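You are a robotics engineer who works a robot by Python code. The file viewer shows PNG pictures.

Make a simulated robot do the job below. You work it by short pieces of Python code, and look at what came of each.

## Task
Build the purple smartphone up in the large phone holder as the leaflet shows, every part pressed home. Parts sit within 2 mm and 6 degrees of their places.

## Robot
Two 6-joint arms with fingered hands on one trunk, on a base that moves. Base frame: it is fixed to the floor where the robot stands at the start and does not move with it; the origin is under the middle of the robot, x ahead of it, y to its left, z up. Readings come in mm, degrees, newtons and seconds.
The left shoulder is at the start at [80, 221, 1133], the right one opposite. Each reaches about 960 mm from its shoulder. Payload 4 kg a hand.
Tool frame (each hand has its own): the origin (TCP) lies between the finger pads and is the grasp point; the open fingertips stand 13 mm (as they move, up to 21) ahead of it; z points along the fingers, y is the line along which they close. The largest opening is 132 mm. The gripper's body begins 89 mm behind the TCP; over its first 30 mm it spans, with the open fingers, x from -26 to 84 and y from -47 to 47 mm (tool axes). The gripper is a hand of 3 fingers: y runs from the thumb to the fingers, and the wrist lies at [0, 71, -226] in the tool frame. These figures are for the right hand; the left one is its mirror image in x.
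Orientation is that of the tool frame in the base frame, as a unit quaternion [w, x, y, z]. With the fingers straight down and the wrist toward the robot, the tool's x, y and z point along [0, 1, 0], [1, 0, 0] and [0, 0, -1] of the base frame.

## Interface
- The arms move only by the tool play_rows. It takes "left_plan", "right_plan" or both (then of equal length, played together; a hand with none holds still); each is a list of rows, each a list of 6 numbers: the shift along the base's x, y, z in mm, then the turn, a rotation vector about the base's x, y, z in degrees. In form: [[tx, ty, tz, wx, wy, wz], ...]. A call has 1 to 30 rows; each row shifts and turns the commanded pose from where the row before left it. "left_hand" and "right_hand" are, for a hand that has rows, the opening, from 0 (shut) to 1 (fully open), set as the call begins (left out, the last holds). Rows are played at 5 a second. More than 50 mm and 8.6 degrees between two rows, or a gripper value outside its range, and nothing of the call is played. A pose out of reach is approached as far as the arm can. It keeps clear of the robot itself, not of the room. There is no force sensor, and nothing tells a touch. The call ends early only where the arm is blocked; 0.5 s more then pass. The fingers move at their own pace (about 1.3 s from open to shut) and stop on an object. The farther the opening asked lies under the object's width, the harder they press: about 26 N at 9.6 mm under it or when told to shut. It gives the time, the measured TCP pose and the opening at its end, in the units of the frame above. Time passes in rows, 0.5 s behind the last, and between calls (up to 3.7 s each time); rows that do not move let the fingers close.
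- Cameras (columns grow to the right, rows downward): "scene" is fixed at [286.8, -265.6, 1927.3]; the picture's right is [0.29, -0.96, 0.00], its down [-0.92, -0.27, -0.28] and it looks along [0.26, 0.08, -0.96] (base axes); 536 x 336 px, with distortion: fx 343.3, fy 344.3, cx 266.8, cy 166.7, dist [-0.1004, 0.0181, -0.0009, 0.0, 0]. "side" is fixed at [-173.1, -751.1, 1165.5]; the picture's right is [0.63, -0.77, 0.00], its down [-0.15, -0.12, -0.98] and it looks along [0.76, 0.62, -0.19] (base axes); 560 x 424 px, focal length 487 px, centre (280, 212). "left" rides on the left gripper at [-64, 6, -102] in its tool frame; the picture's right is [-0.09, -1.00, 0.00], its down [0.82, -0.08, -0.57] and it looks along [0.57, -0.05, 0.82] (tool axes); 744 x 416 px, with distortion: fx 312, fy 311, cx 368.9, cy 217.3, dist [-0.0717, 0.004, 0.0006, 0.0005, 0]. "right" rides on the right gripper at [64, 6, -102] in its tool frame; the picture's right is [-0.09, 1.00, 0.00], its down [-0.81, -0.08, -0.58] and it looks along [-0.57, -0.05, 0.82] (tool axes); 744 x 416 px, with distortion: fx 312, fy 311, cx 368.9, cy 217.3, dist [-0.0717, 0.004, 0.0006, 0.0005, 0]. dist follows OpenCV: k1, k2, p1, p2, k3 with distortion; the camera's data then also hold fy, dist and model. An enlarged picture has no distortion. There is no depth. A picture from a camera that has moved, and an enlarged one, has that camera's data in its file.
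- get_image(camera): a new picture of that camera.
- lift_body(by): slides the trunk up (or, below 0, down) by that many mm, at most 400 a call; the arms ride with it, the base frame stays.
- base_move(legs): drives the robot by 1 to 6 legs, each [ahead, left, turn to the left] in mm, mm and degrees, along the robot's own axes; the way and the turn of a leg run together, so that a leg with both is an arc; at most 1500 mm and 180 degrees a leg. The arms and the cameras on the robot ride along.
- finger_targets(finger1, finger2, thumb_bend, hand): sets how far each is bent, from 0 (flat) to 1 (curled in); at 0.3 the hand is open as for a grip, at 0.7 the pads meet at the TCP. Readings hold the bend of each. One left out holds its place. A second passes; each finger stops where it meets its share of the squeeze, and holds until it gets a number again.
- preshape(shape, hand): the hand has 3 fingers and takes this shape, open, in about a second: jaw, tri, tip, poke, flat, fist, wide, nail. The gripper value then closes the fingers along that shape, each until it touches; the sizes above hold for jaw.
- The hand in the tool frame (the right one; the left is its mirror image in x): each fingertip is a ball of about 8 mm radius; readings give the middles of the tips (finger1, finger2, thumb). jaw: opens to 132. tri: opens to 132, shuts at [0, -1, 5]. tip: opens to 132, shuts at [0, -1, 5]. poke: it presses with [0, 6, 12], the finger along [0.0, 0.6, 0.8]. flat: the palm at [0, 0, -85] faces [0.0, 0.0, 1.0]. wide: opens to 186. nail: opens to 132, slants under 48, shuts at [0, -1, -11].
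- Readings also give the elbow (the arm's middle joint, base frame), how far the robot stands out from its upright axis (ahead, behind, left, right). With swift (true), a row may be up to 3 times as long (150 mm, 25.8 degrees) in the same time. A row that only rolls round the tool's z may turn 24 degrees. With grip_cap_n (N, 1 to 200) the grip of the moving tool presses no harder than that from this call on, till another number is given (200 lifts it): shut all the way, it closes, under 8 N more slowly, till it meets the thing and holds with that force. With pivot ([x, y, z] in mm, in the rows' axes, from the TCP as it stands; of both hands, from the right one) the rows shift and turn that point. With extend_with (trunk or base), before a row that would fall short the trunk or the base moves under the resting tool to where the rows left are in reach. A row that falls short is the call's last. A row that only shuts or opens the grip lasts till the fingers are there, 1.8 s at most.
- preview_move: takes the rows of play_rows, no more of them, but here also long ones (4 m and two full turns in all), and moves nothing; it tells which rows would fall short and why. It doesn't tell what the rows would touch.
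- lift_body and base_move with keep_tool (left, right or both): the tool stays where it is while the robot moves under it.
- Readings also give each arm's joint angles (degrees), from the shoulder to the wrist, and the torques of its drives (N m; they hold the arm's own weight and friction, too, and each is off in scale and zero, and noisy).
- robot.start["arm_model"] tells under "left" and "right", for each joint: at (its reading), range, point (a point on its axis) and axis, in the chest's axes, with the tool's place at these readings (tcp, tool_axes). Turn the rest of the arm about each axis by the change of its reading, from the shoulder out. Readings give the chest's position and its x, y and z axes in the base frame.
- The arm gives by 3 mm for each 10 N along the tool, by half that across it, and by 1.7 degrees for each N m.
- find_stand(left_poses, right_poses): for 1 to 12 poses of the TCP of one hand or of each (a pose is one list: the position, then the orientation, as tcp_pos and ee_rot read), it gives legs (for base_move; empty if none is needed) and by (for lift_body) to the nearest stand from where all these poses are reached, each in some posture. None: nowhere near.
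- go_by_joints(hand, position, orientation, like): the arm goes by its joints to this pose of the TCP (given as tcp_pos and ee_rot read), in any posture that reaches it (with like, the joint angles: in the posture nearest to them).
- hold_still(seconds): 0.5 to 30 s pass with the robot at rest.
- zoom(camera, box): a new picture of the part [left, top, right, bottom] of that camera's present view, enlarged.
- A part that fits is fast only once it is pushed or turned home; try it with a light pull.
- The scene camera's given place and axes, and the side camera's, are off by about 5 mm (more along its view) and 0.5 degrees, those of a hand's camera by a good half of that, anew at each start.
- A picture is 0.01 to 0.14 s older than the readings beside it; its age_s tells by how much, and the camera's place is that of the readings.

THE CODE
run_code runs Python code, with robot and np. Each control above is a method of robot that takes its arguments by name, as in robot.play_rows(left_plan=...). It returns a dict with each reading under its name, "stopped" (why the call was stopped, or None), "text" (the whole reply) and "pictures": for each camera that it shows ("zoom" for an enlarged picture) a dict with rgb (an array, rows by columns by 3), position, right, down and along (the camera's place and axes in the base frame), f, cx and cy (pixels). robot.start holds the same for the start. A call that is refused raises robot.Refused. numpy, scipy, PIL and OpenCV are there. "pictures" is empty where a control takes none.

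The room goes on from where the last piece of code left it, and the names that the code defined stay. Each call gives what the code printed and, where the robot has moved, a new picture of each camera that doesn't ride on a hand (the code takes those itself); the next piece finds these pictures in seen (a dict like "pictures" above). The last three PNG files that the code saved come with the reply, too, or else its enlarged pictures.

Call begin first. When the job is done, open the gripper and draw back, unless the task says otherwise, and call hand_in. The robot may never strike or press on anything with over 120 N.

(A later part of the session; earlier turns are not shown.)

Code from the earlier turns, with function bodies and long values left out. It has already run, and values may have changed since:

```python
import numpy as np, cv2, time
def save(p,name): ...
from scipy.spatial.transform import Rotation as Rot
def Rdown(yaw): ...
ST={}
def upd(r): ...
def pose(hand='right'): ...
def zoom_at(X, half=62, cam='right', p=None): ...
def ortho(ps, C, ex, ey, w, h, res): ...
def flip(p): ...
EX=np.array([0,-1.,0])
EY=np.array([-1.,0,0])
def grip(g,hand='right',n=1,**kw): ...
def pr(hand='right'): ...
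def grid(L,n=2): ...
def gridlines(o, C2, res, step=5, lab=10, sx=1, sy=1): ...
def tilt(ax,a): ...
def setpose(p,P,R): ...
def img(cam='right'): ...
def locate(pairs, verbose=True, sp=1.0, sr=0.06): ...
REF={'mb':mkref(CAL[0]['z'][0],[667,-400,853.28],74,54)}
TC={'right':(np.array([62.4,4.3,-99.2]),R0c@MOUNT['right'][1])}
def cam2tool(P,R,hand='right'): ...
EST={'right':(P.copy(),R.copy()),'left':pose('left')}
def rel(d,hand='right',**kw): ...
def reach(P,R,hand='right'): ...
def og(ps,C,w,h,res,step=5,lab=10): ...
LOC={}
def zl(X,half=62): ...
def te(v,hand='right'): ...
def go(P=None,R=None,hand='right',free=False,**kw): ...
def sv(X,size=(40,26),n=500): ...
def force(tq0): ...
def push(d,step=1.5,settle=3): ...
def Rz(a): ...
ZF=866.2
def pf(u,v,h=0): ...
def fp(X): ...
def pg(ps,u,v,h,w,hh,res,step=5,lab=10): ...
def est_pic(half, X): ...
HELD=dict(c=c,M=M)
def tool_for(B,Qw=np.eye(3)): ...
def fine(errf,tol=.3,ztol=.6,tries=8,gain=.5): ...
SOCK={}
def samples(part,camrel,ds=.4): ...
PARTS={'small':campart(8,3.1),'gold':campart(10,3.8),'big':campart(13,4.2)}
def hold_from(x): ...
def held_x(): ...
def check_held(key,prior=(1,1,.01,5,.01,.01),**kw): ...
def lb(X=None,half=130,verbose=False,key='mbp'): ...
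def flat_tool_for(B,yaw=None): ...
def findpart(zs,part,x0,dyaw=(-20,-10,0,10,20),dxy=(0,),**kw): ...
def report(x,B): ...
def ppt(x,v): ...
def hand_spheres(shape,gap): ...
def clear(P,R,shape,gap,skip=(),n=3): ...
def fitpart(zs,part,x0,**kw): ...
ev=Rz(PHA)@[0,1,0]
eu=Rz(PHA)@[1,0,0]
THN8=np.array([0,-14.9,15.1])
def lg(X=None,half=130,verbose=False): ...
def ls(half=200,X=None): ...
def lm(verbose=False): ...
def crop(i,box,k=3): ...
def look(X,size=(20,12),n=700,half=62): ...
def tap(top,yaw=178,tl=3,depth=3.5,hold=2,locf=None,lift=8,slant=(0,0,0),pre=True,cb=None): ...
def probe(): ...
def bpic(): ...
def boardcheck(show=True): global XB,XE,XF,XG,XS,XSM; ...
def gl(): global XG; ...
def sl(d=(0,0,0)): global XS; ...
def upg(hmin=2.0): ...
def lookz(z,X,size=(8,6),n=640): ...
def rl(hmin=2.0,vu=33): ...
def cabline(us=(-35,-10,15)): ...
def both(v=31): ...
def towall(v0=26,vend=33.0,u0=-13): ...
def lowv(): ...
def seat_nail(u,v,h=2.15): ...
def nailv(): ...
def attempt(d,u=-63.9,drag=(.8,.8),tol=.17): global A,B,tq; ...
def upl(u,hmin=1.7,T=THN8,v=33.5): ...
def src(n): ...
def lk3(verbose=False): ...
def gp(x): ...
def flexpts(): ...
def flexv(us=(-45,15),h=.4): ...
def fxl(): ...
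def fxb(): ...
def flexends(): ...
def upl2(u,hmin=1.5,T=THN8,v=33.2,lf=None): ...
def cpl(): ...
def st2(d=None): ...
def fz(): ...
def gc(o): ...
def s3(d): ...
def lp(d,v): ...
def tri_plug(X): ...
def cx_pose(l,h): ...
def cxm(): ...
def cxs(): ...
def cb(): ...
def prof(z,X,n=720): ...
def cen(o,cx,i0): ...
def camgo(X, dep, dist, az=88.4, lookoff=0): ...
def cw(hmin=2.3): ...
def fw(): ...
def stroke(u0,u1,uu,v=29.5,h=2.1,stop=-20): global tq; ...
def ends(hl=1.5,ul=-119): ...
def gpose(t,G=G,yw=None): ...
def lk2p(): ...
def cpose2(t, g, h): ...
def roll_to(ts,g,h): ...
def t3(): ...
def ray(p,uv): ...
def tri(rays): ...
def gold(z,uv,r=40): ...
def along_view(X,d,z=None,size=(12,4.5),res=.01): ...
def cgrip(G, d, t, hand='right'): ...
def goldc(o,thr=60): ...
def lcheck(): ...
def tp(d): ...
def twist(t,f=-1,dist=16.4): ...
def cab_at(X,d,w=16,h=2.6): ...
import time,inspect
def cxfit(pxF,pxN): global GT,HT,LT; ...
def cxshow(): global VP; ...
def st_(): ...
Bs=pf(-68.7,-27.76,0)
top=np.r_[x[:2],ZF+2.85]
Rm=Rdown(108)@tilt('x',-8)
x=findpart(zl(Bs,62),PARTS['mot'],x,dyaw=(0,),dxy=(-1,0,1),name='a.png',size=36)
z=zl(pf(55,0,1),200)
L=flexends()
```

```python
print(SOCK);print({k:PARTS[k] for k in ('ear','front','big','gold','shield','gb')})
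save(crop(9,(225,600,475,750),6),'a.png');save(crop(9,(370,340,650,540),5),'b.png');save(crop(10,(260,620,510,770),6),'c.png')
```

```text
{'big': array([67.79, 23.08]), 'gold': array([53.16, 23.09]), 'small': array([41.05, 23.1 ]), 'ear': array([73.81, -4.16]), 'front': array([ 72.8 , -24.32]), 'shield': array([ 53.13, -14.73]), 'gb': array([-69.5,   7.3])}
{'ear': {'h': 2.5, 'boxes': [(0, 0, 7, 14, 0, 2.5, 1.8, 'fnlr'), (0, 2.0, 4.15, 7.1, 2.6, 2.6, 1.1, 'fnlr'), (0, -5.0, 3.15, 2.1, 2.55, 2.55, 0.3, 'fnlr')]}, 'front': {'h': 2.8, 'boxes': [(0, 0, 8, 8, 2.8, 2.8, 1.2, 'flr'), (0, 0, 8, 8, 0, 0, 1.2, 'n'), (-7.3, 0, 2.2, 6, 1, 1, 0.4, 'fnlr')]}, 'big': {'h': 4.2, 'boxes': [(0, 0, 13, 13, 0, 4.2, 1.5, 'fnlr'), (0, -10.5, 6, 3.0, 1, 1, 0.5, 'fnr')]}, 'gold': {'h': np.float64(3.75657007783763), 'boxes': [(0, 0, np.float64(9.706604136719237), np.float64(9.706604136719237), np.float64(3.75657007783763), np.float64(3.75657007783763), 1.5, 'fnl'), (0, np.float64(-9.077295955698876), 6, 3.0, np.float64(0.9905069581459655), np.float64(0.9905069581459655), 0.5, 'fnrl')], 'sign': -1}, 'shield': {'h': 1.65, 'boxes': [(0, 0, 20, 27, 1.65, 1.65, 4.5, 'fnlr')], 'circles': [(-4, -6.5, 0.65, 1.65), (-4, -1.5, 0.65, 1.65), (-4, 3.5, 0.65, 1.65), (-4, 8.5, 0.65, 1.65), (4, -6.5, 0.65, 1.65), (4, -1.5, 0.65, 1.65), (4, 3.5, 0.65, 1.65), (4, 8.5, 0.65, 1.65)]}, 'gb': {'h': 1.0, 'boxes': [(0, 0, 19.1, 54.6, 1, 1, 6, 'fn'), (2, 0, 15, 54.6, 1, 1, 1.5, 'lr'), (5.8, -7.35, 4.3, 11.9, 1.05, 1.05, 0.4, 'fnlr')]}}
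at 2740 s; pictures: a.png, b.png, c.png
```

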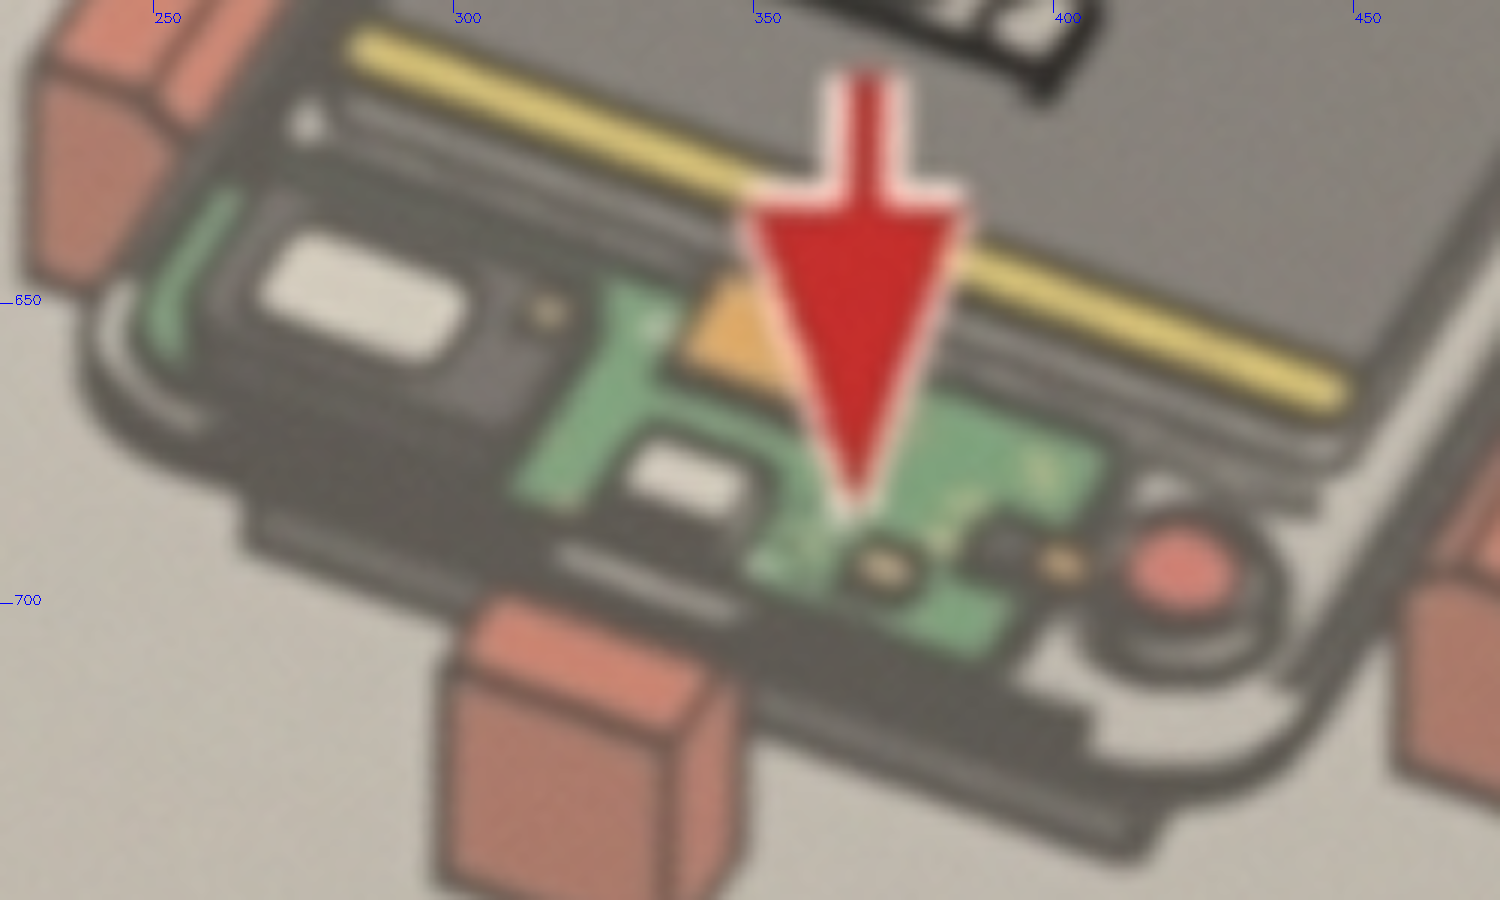

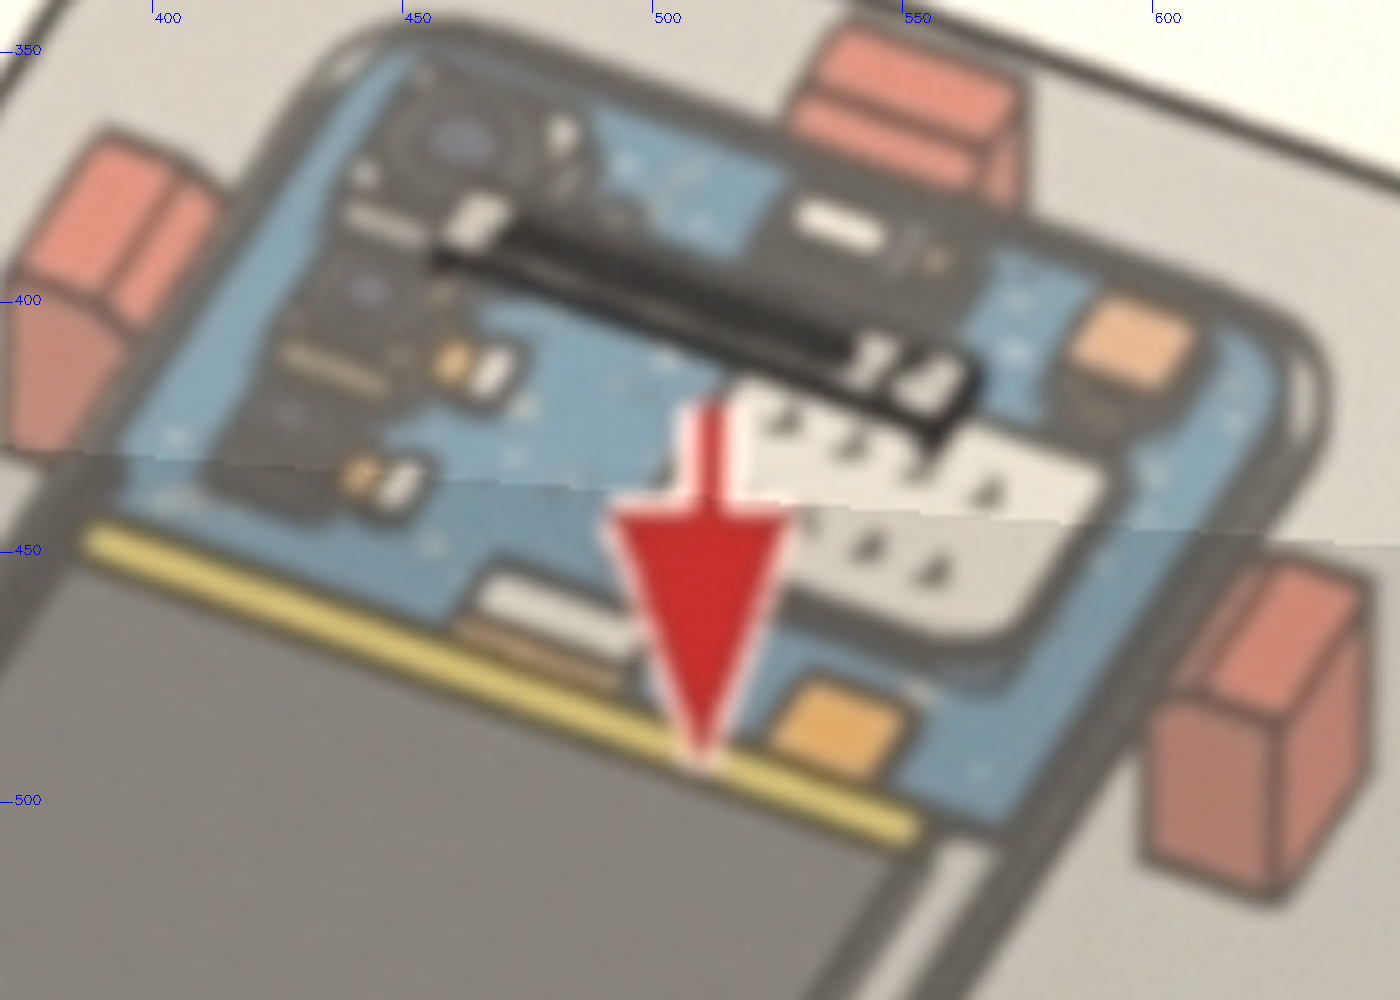

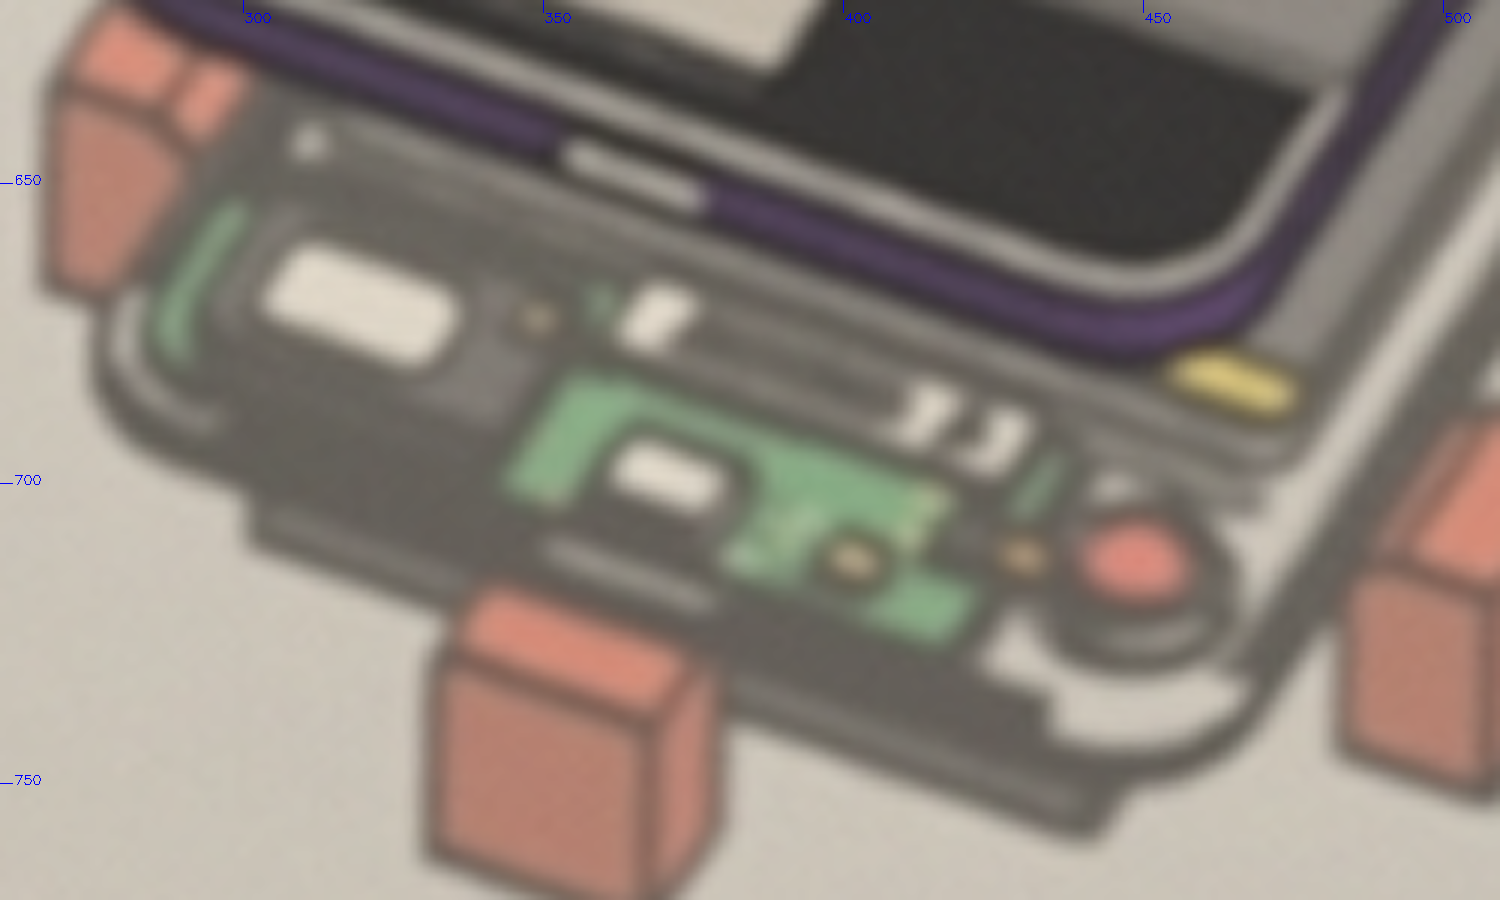

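```python
def pa(x,y): return np.array([225+(x-2.5)/6,600+(y-2.5)/6])
def pb(x,y): return np.array([370+(x-2)/5,340+(y-2)/5])
LM=[(pa(1183,571),(-68.75,-27.76,2.85)),(pa(688,479),(-76,0,4.2)),(pa(881,567),(-75.0,-12.05,2.1)),(pb(463,142),(67.79,23.08,6.3)),(pb(367,291),(53.16,23.09,6.0)),(pb(1134,344),(72.8,-24.32,3.8)),(pb(839,224),(73.81,-2.16,3.6)),(pb(932,574),(49.13,-21.4,2.65)),(pb(988,493),(57.1,-21.1,2.65))]
Hh=np.array([0,-5.5/3]);A_=np.array([[1,X[0],X[1]] for p,X in LM]);b_=np.array([p-Hh*X[2] for p,X in LM]);C9=np.linalg.lstsq(A_,b_,rcond=None)[0];print(C9*3,(A_@C9-b_).round(1).tolist())
def un9(p,h): return np.linalg.solve(C9[1:].T,p-Hh*h-C9[0])
print('grille',un9(pa(364,298),4.1),'pad',un9(pa(547,311),4.05))
print('bands',un9(pa(848,221),4.8),un9(pb(502,685),4.8),'ends',un9(pa(345,45),4.8),un9(pa(1350,398),4.8),un9(pb(85,537),4.8),un9(pb(920,833),4.8),'tab',un9(pb(838,728),2.3))
for sh in ('jaw','nail'):
  for g in (30,48,62):
    S,nm=hand_spheres(sh,g);print(sh,g,[(nm[k],S[k].round(1).tolist()) for k in range(len(nm)) if nm[k] in('thn','f1n') and abs(abs(S[k,0])%12)<.1],[(nm[k],S[k].round(1).tolist()) for k in range(len(nm)) if nm[k] in('th','f1') and S[k,3]<8.3][:4])
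go(pf(-20,-20,45),Rdown(128),step=12,astep=8);B=[]
for sh in ('jaw','nail'):
    upd(robot.preshape(shape=sh,hand='right'))
    for g in (.38,.47):
        grip(g,n=2);pr();B.append(sv(te([0,0,2]),(110,44),700))
save(grid(B),'a.png')
```

```text
[[1309.38 1609.46]
 [   3.87   -5.97]
 [  -8.03   -2.89]] [[0.3, 0.0], [-0.9, 0.6], [0.5, -0.6], [-0.0, -0.2], [0.3, -0.3], [-0.9, -0.4], [0.1, 0.7], [1.2, 0.0], [-0.5, 0.1]]
grille [-71.16  22.17] pad [-67.54  12.52]
bands [-54.64   0.  ] [25.73 -0.12] ends [-54.96  31.17] [-54.41 -31.14] [25.58 30.96] [ 25.91 -31.27] tab [ 33.93 -21.27]
jaw 30 [('f1n', [12.0, 23.0, 14.0, 1.0]), ('f1n', [12.0, 25.8, 12.5, 1.0]), ('thn', [0.0, -24.8, 14.1, 1.0]), ('thn', [0.0, -26.8, 11.3, 1.0])] [('f1', [12.0, 23.4, 5.0, 8.0]), ('f1', [12.0, 26.1, 2.4, 8.0]), ('f1', [12.0, 28.7, -0.3, 8.0]), ('f1', [12.0, 31.4, -2.9, 8.0])]
jaw 48 [('f1n', [12.0, 33.1, 14.0, 1.0]), ('f1n', [12.0, 35.5, 12.5, 1.0]), ('thn', [0.0, -34.5, 14.1, 1.0]), ('thn', [0.0, -36.5, 11.3, 1.0])] [('f1', [12.0, 32.4, 5.0, 8.0]), ('f1', [12.0, 34.8, 2.1, 8.0]), ('f1', [12.0, 37.1, -0.7, 8.0]), ('f1', [12.0, 39.5, -3.6, 8.0])]
jaw 62 [('f1n', [12.0, 40.9, 14.0, 1.0]), ('f1n', [12.0, 43.1, 12.5, 1.0]), ('thn', [0.0, -42.1, 14.1, 1.0]), ('thn', [0.0, -44.1, 11.3, 1.0])] [('f1', [12.0, 39.4, 5.0, 8.0]), ('f1', [12.0, 41.5, 1.9, 8.0]), ('f1', [12.0, 43.7, -1.1, 8.0]), ('f1', [12.0, 45.8, -4.2, 8.0])]
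nail 30 [('f1n', [12.0, 19.2, -3.0, 1.0]), ('f1n', [12.0, 22.4, -3.4, 1.0]), ('thn', [0.0, -21.1, -1.2, 1.0]), ('thn', [0.0, -24.4, -2.5, 1.0])] [('f1', [12.0, 23.4, -10.8, 8.0]), ('f1', [12.0, 27.0, -12.1, 8.0]), ('f1', [12.0, 30.6, -13.4, 8.0]), ('f1', [12.0, 34.2, -14.7, 8.0])]
nail 48 [('f1n', [12.0, 28.2, -3.0, 1.0]), ('f1n', [12.0, 31.4, -3.6, 1.0]), ('thn', [0.0, -30.1, -1.2, 1.0]), ('thn', [0.0, -33.4, -2.5, 1.0])] [('f1', [12.0, 32.4, -10.8, 8.0]), ('f1', [12.0, 35.9, -12.3, 8.0]), ('f1', [12.0, 39.4, -13.9, 8.0]), ('f1', [12.0, 42.9, -15.4, 8.0])]
nail 62 [('f1n', [12.0, 35.2, -3.0, 1.0]), ('f1n', [12.0, 38.4, -3.6, 1.0]), ('thn', [0.0, -37.1, -1.2, 1.0]), ('thn', [0.0, -40.4, -2.5, 1.0])] [('f1', [12.0, 39.4, -10.8, 8.0]), ('f1', [12.0, 42.9, -12.3, 8.0]), ('f1', [12.0, 46.4, -13.9, 8.0]), ('f1', [12.0, 49.9, -15.4, 8.0])]
[651.7, -154.8, 911.9] 49.6 jaw [0.55, 0.54, 0.55] [[11.8, 32.9, 5.2], [-12.3, 33.8, 5.4], [0.5, -34.3, 3.1]]
[651.7, -154.8, 911.9] 61.2 jaw [0.51, 0.51, 0.52] [[12.4, 39.5, 4.8], [-11.8, 39.5, 5.8], [-0.5, -40.1, 4.3]]
[651.7, -154.8, 911.9] 50.0 nail [0.58, 0.58, 0.48] [[12.7, 33.3, -10.1], [-12.6, 32.8, -8.9], [0.1, -34.0, -11.0]]
[651.7, -154.8, 911.9] 62.0 nail [0.53, 0.52, 0.48] [[12.0, 38.3, -1.7], [-12.1, 37.9, -1.1], [0.6, -40.3, -3.0]]
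at 2750 s; pictures: scene, side, a.png
```

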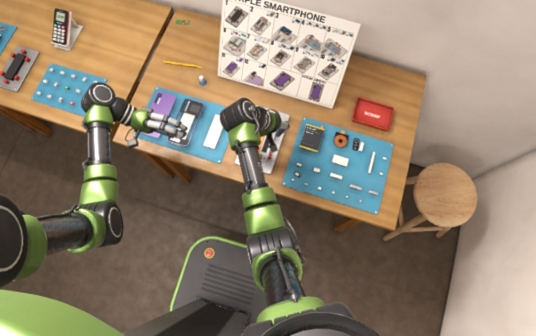

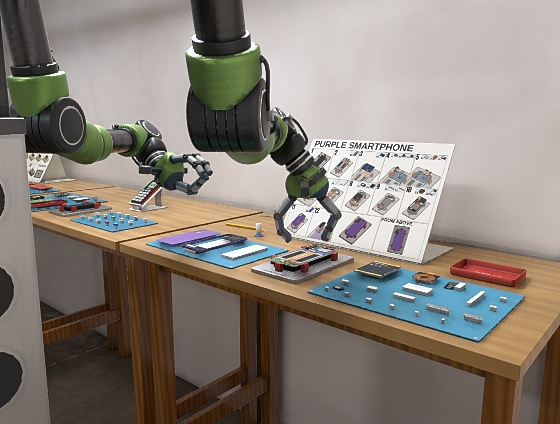

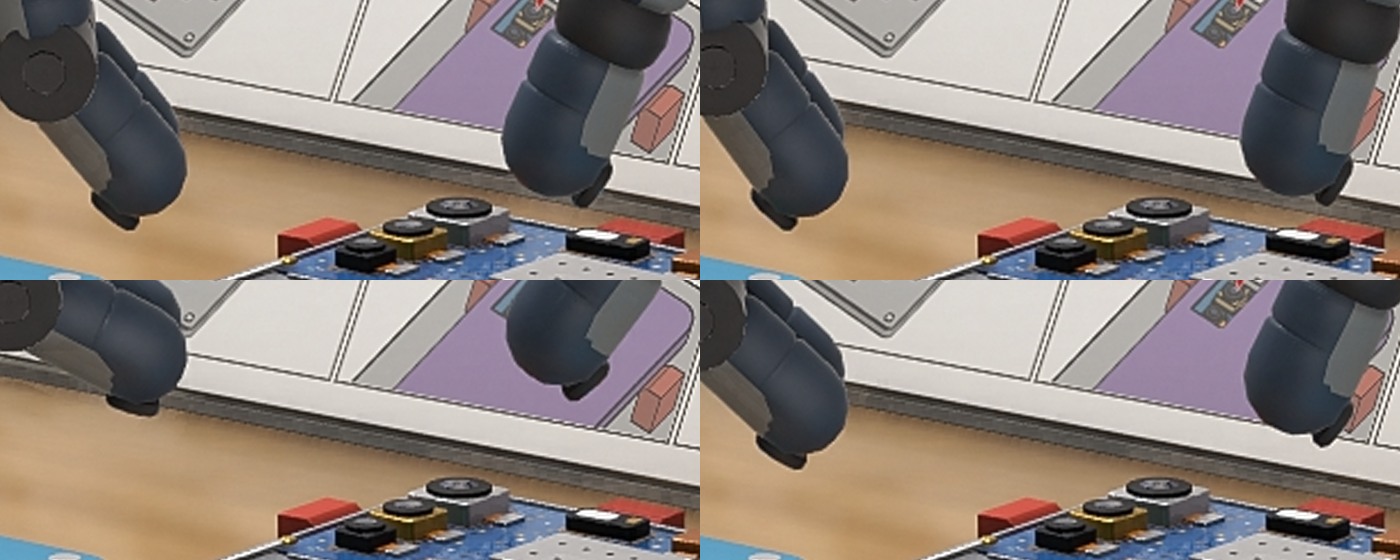

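```python
upd(robot.preshape(shape='jaw',hand='right'));grip(.7)
for P_ in ([735,-290,900],[735,-290,860]): print(reach(P_,Rdown(92))[0])
go([725,-290,905],Rdown(92),step=15,astep=8)
z=est_pic(260,[728,-290,856.8]);save(og([z],[732,-290,856.84],100,116,.1),'a.png');save(flip(LOC['p']),'b.png');save(sv([730,-290,852],(130,50),1200),'c.png')
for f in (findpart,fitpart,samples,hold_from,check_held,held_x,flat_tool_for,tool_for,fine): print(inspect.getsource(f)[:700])
```

```text
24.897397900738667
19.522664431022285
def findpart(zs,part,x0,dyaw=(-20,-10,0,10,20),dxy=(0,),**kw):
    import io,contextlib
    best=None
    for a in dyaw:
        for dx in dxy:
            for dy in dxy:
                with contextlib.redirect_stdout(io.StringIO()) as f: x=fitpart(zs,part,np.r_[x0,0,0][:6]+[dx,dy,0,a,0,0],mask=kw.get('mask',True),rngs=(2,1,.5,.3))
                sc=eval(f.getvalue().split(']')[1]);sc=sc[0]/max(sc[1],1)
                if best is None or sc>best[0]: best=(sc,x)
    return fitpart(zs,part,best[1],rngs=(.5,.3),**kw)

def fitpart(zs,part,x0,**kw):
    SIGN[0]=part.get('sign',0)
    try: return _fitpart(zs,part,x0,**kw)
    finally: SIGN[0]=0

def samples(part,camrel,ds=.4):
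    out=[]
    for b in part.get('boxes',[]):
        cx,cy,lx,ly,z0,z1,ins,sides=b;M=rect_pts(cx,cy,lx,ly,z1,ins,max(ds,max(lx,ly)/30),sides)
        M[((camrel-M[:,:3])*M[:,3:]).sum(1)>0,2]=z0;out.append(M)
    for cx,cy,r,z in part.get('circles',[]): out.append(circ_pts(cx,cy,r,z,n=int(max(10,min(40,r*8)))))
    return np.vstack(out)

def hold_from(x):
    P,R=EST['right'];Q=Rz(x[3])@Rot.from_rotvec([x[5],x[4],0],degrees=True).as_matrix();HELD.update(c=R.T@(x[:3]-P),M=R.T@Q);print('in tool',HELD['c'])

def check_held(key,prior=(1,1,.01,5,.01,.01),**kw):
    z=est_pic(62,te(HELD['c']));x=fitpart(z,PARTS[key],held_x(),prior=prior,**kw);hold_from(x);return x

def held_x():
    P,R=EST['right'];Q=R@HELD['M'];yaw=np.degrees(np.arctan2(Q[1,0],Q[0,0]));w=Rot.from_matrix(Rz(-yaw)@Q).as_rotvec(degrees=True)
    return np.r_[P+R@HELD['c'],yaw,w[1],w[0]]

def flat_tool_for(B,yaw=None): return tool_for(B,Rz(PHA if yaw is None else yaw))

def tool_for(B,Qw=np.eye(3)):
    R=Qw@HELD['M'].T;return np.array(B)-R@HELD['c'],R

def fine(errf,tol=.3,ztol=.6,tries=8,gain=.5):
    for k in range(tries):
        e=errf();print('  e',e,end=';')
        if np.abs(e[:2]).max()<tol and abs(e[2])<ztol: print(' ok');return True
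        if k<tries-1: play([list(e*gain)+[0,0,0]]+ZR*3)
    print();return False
at 2756 s; pictures: scene, side, a.png, b.png, c.png
```

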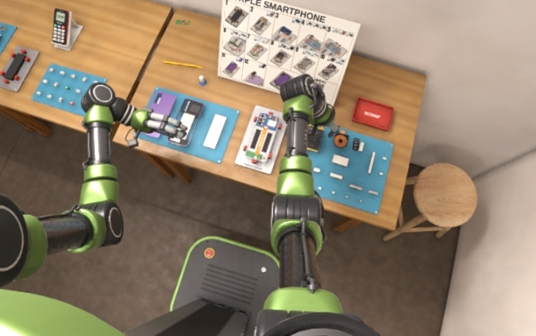

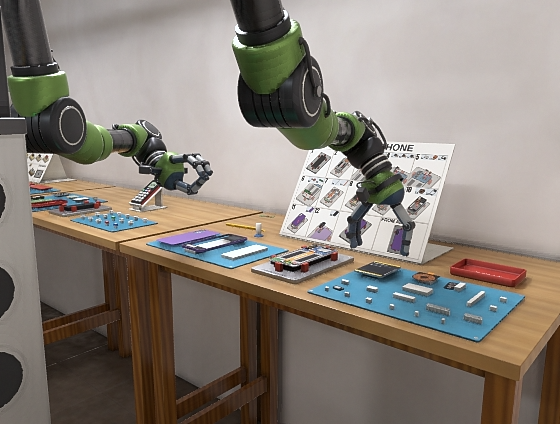

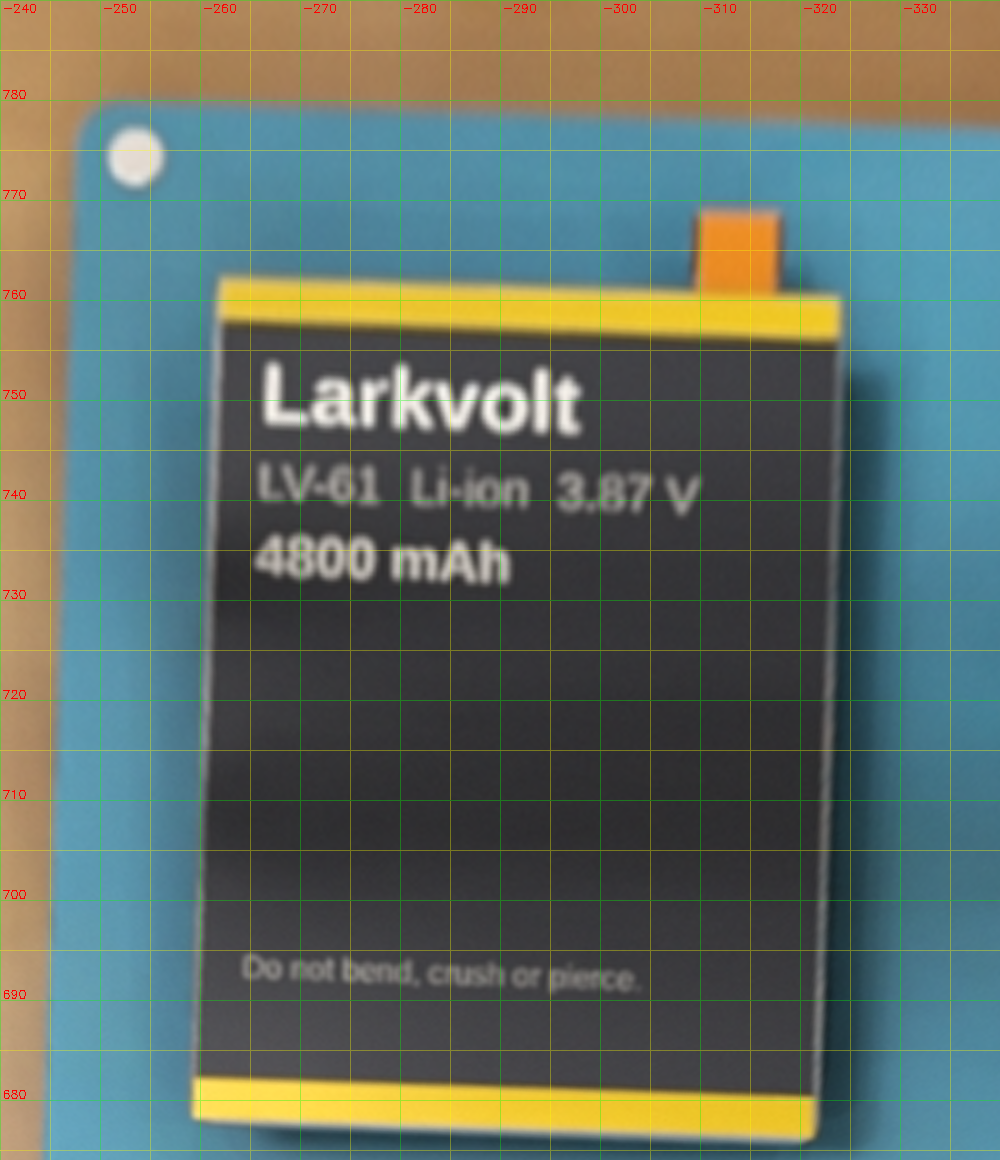

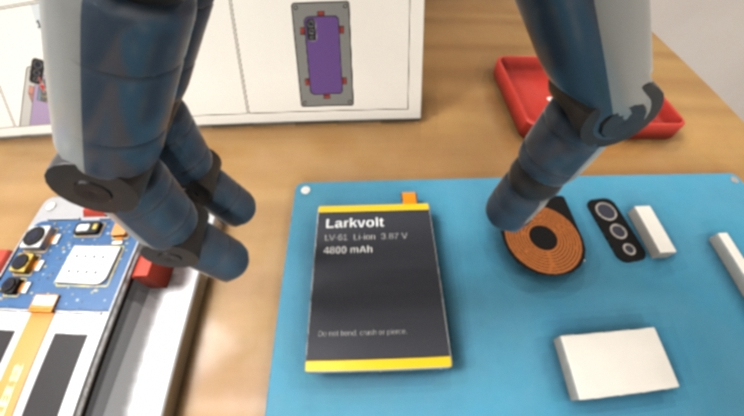

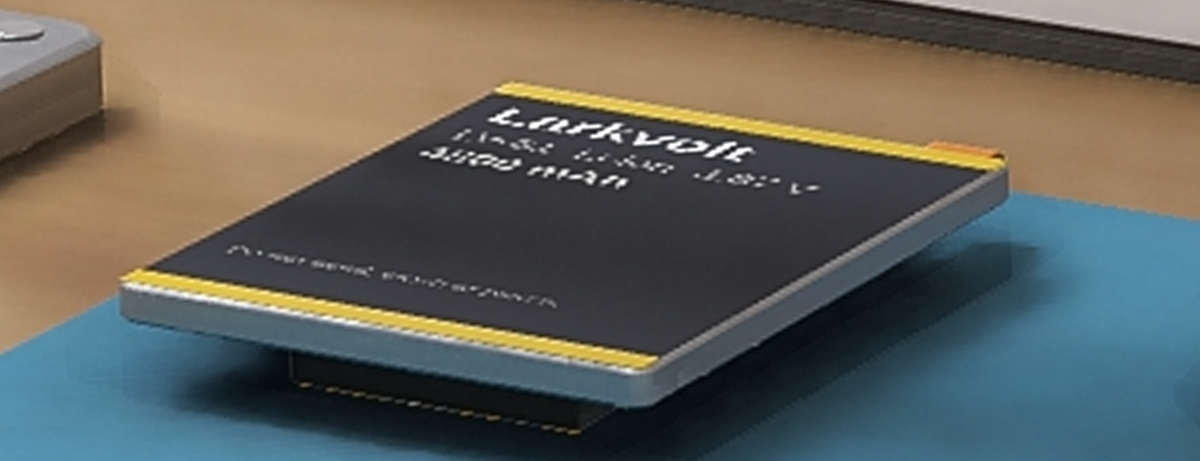

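```python
PARTS['bat']=dict(h=4.5,boxes=[(40.1,0,4.25,62.3,4.5,4.5,.6,'fnlr'),(-40.1,0,4.25,62.3,4.5,4.5,.6,'fnlr')])
xs=findpart(z,PARTS['bat'],[719.2,-291.5,852.3,-1.8],dyaw=(0,),dxy=(-1,0,1),name='a.png',size=120,mask=False)
```

```text
fit [ 719.16 -291.66  852.3    -1.77    0.      0.  ] (61, 132, 0.125)
at 2756 s; pictures: a.png
```

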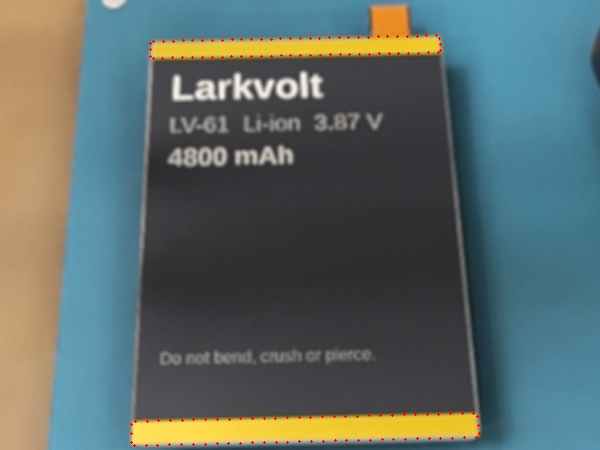

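```python
print(REF['bat']['C'],REF['bat']['w'],REF['bat']['h'],len(REF['bat']['pts']))
def lt(verbose=False,half=200): return lb(None,half,verbose,'bat')
go([719,-291.6,885],Rdown(88.2),step=8,right_hand=.58);lt(True);print(EST['right'][0],pose()[0])
z=zl([719,-291.6,856.8],300);xs=findpart(z,PARTS['bat'],xs,dyaw=(0,),dxy=(-1,0,1),name='a.png',size=120,mask=True)
L=[]
for du,dv in ((42,31),(42,-31),(-42,31),(-42,-31)):
    X=ppt(xs,[du,dv,4.5]);L.append(gridlines(ortho(zl(X,62),X,Rz(xs[3])@EX,Rz(xs[3])@EY,12,9,.025),(dv,du),.025,1,2,-1,-1))
save(grid(L),'b.png')
```

```text
[ 740.   -292.    856.84] 62 56 40
loc n 38 [-0.6  -0.49  0.48 -0.   -0.   -0.  ] res 0.008
[ 718.4  -292.1   885.48] [ 718.3 -292.7  884.4]
fit [ 718.27 -291.96  852.3    -1.52   -0.     -0.  ] (51, 132, 0.096)
at 2757 s; pictures: scene, side, a.png, b.png
```

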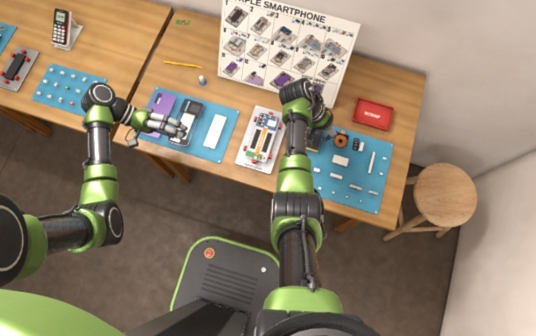

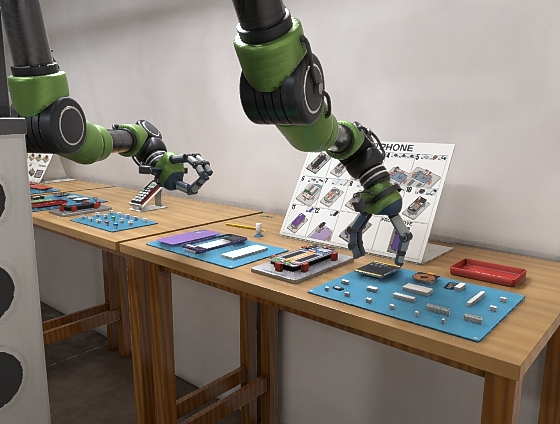

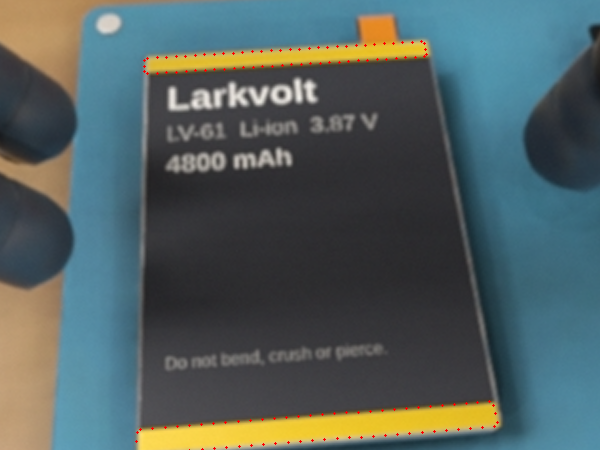

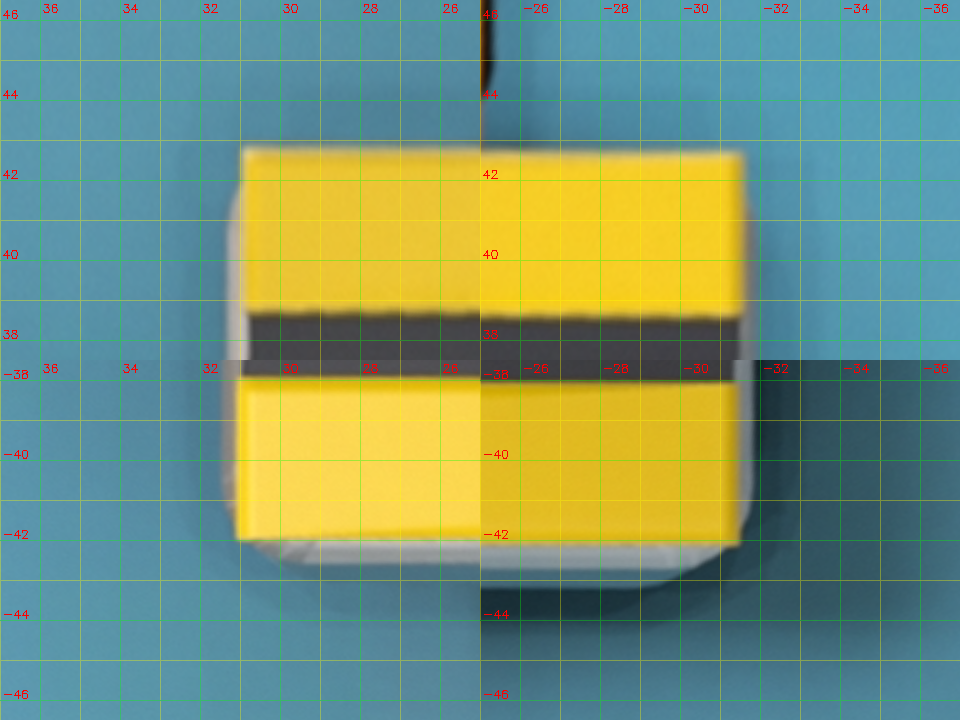

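```python
PARTS['bat']=dict(h=4.5,boxes=[(40.35,0,4.05,62.45,4.5,4.5,.6,'fnlr'),(-40.35,0,4.05,62.45,4.5,4.5,.6,'fnlr')])
xs[:3]=ppt(xs,[.35,-.2,0]);xs[3]=-1.62;XBAT=xs.copy()
Rg=Rdown(90+xs[3]);Cg=ppt(xs,[0,0,4.54-.4]);Pg=Cg-Rg@[0,-.3,4.7]
go(Pg+[0,0,10],Rg,step=6,right_hand=.55);lt();go(Pg+[0,0,2],Rg,step=3);tq=ST['right_joint torques']
fine(lambda:(lt() and Pg-EST['right'][0]),tol=.4,ztol=.4,gain=.7,tries=5);print(force(tq));pr()
B=[sv(Cg,(120,45),1100)]
grip(0,grip_cap_n=6,n=1);grip(0,n=3);pr();keep=EST['right'];lt(True);print(EST['right'][0]-keep[0]);hold_from(XBAT);EST['right']=keep
B.append(sv(Cg,(120,45),1100));save(np.vstack(B),'b.png');save(flip(LOC['p']),'a.png')
```

```text
e [-0.11  0.2  -1.69];  e [-0.35 -0.15 -0.93];  e [ 0.3   0.04 -0.17]; ok
-0.018883749978991952
[719.9, -291.9, 861.4] 73.3 jaw [0.48, 0.48, 0.47] [[12.2, 43.8, 4.3], [-11.7, 43.4, 5.8], [-0.2, -45.6, 4.7]]
[720.0, -292.1, 861.4] 58.8 jaw [0.52, 0.52, 0.52] [[11.9, 37.4, 6.2], [-12.4, 38.4, 6.1], [0.2, -39.2, 4.1]]
loc n 38 [ 0.48 -1.04  0.04  0.47 -0.03 -0.05] res 0.008
[ 0.52 -0.29  0.02]
in tool [ 0.24 -0.01  9.03]
at 2764 s; pictures: scene, side, b.png, a.png
```

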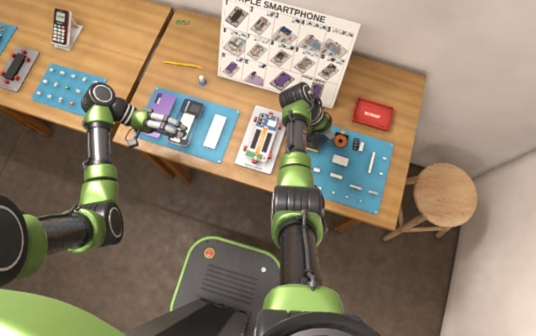

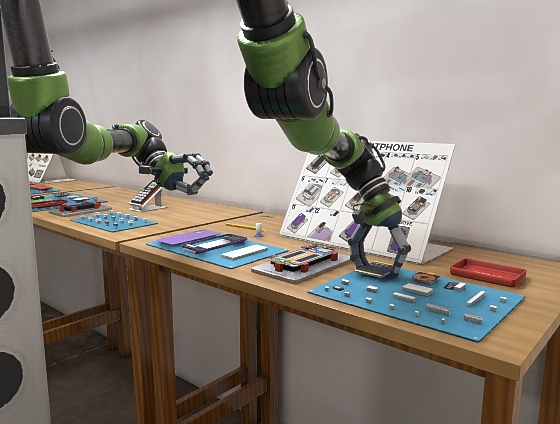

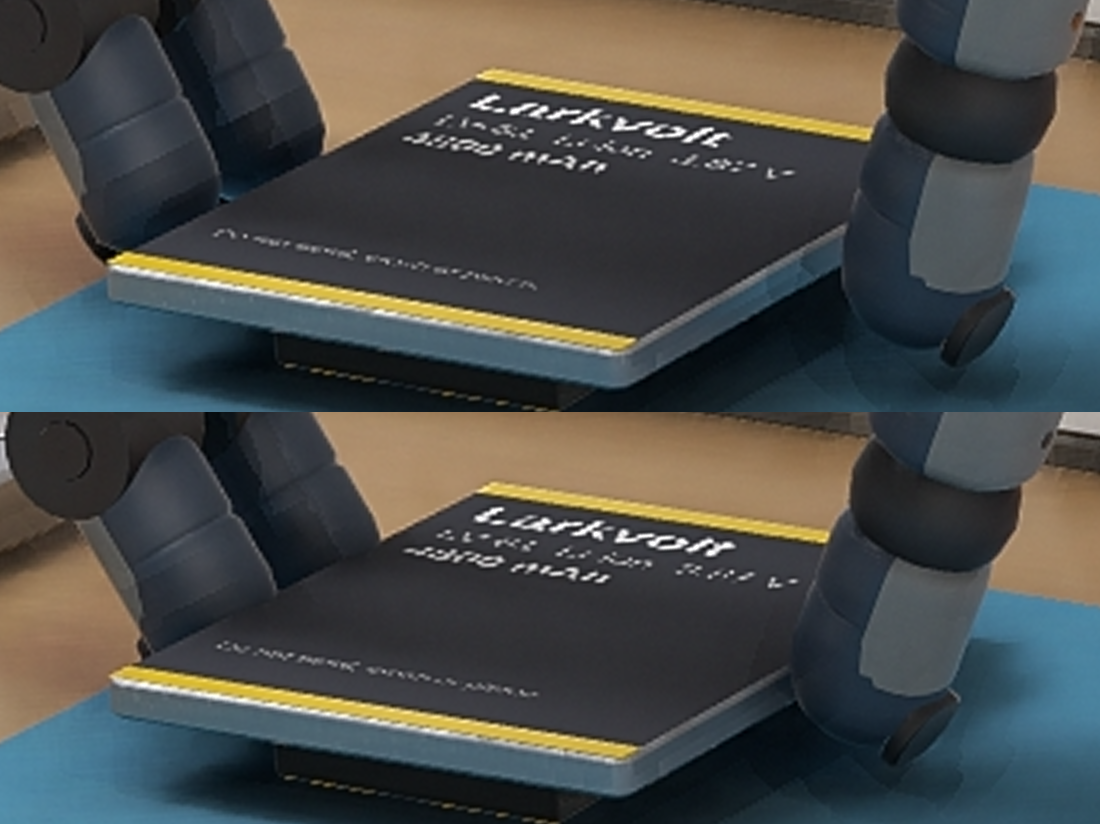

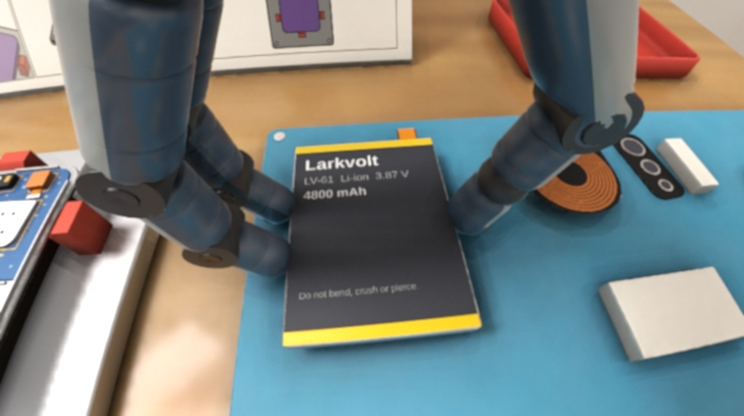

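```python
def inhand(key,X0,half=200,verbose=True):
    # the held part's pose in the tool, from its print: pretend that it still lies where its reference was taken
    p=img();Rv=Rz(X0[3])@HELD['M'].T;Pv=X0[:3]-Rv@HELD['c'];t,Rt=TC['right'];Pc,Rc=Pv+Rv@t,Rv@Rt
    z=setpose(zoom_at(REF[key]['C'],half=half,p=setpose(p,Pc,Rc)),Pc,Rc);P,R=locate([(REF[key],z)],verbose);Pv,Rv=cam2tool(P,R)
    HELD.update(c=Rv.T@(X0[:3]-Pv),M=Rv.T@Rz(X0[3]));print('in tool',HELD['c'],Rot.from_matrix(HELD['M']@Rdown(90)).as_rotvec(degrees=True))
push([0,0,8],step=2);pr();inhand('bat',XBAT)
rel([0,0,32],step=8,settle=0)
BB=pf(-14.5,-.5,0.3);Pt,Rt=flat_tool_for(BB+[0,0,18]);go(Pt+[0,0,8],Rt,step=12);go(Pt,Rt,step=4);inhand('bat',XBAT)
lg(verbose=True);print(fp(held_x()[:3]),held_x()[3:]);lb(verbose=True);print(fp(held_x()[:3]),held_x()[3:]);save(flip(LOC['p']),'a.png')
for h in (3,4,5): P,R=flat_tool_for(BB+[0,0,h]);print(h,clear(P,R,'jaw',62,n=3))
```

```text
[719.1, -292.4, 868.5] 58.8 jaw [0.52, 0.52, 0.52] [[11.3, 38.3, 5.6], [-12.4, 38.4, 6.1], [-0.7, -38.4, 4.3]]
loc n 38 [ 0.04 -0.27  0.07  0.13  0.01 -0.01] res 0.009
in tool [0.26 0.03 9.08] [ 0.32 -0.02 -0.15]
loc n 38 [-0.   -0.11  0.05  0.05  0.01  0.01] res 0.009
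in tool [0.23 0.04 9.11] [ 0.38 -0.04 -0.14]
loc n 42 [ 0.58  1.98 -1.04  0.01 -0.   -0.06] res 0.012
[-13.94   1.48  17.23] [-1.65 -0.1   0.04]
loc n 49 [-0.53 -0.02  0.28  0.06 -0.   -0.06] res 0.027
[-14.47   1.49  17.51] [-1.66 -0.1   0.09]
3 [(-1.8, 'wallL', 'f2'), (-1.7, 'wallR', 'th'), (-0.2, 'floor', 'th')]
4 [(-0.9, 'wallL', 'f2'), (-0.8, 'wallR', 'th'), (0.7, 'floor', 'th')]
5 [(0.1, 'wallL', 'f2'), (0.1, 'wallR', 'th'), (1.7, 'floor', 'th')]
at 2771 s; pictures: scene, side, a.png
```

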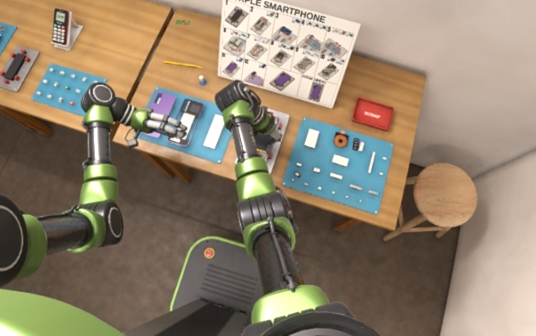

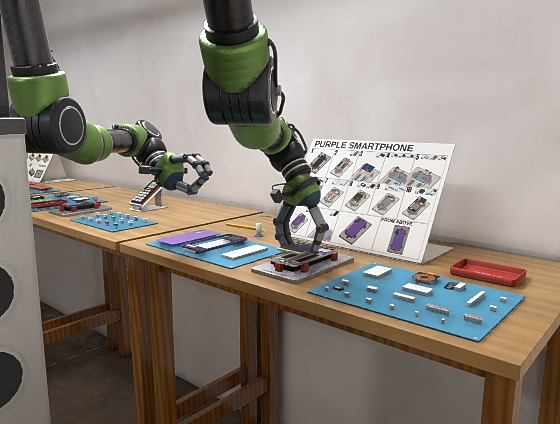

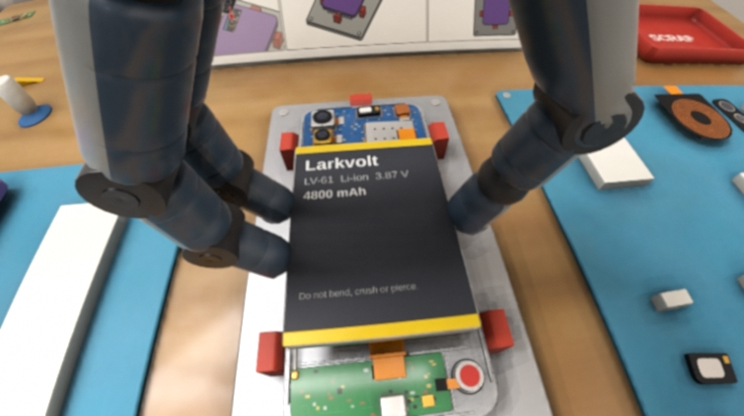

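```python
BB=pf(-14.6,-.45,0.3);lg();Pt,Rt=flat_tool_for(BB+[0,0,8]);go(Pt,Rt,step=3,astep=1)
fine(lambda:(lg() and BB+[0,0,6.2]-held_x()[:3]),tol=.35,ztol=.5,gain=.7,tries=6);tq=ST['right_joint torques']
for k in range(3):
    e=BB-held_x()[:3];push([e[0]*.5,e[1]*.5,-.7],step=.8);lg();f=force(tq);print(fp(held_x()[:3]),held_x()[3:],round(f,1))
    if f>2: break
inhand('bat',XBAT);lg();print(fp(held_x()[:3]),held_x()[3:])
save(grid([look(pf(-58,29,3),(24,18),600),look(pf(-58,-3,3),(24,18),600)]),'a.png');save(sv(pf(-14,0,5),(130,55),1200),'b.png')
```

```text
e [ 0.42  0.66 -2.2 ];  e [ 0.57 -0.19 -0.29];  e [ 0.11  0.05 -0.3 ]; ok
[-14.4   -0.66   6.02] [-1.63 -0.06  0.04] 0.4
[-14.39  -0.68   5.98] [-1.62 -0.06  0.05] 1.4
[-14.3   -0.07   5.6 ] [-1.63 -0.07  0.13] 1.8
loc n 38 [0.02 0.03 0.   0.02 0.01 0.01] res 0.007
in tool [ 0.23 -0.03  9.11] [ 0.39 -0.05 -0.13]
[-14.29  -0.13   5.58] [-1.63 -0.07  0.11]
at 2777 s; pictures: scene, side, a.png, b.png
```

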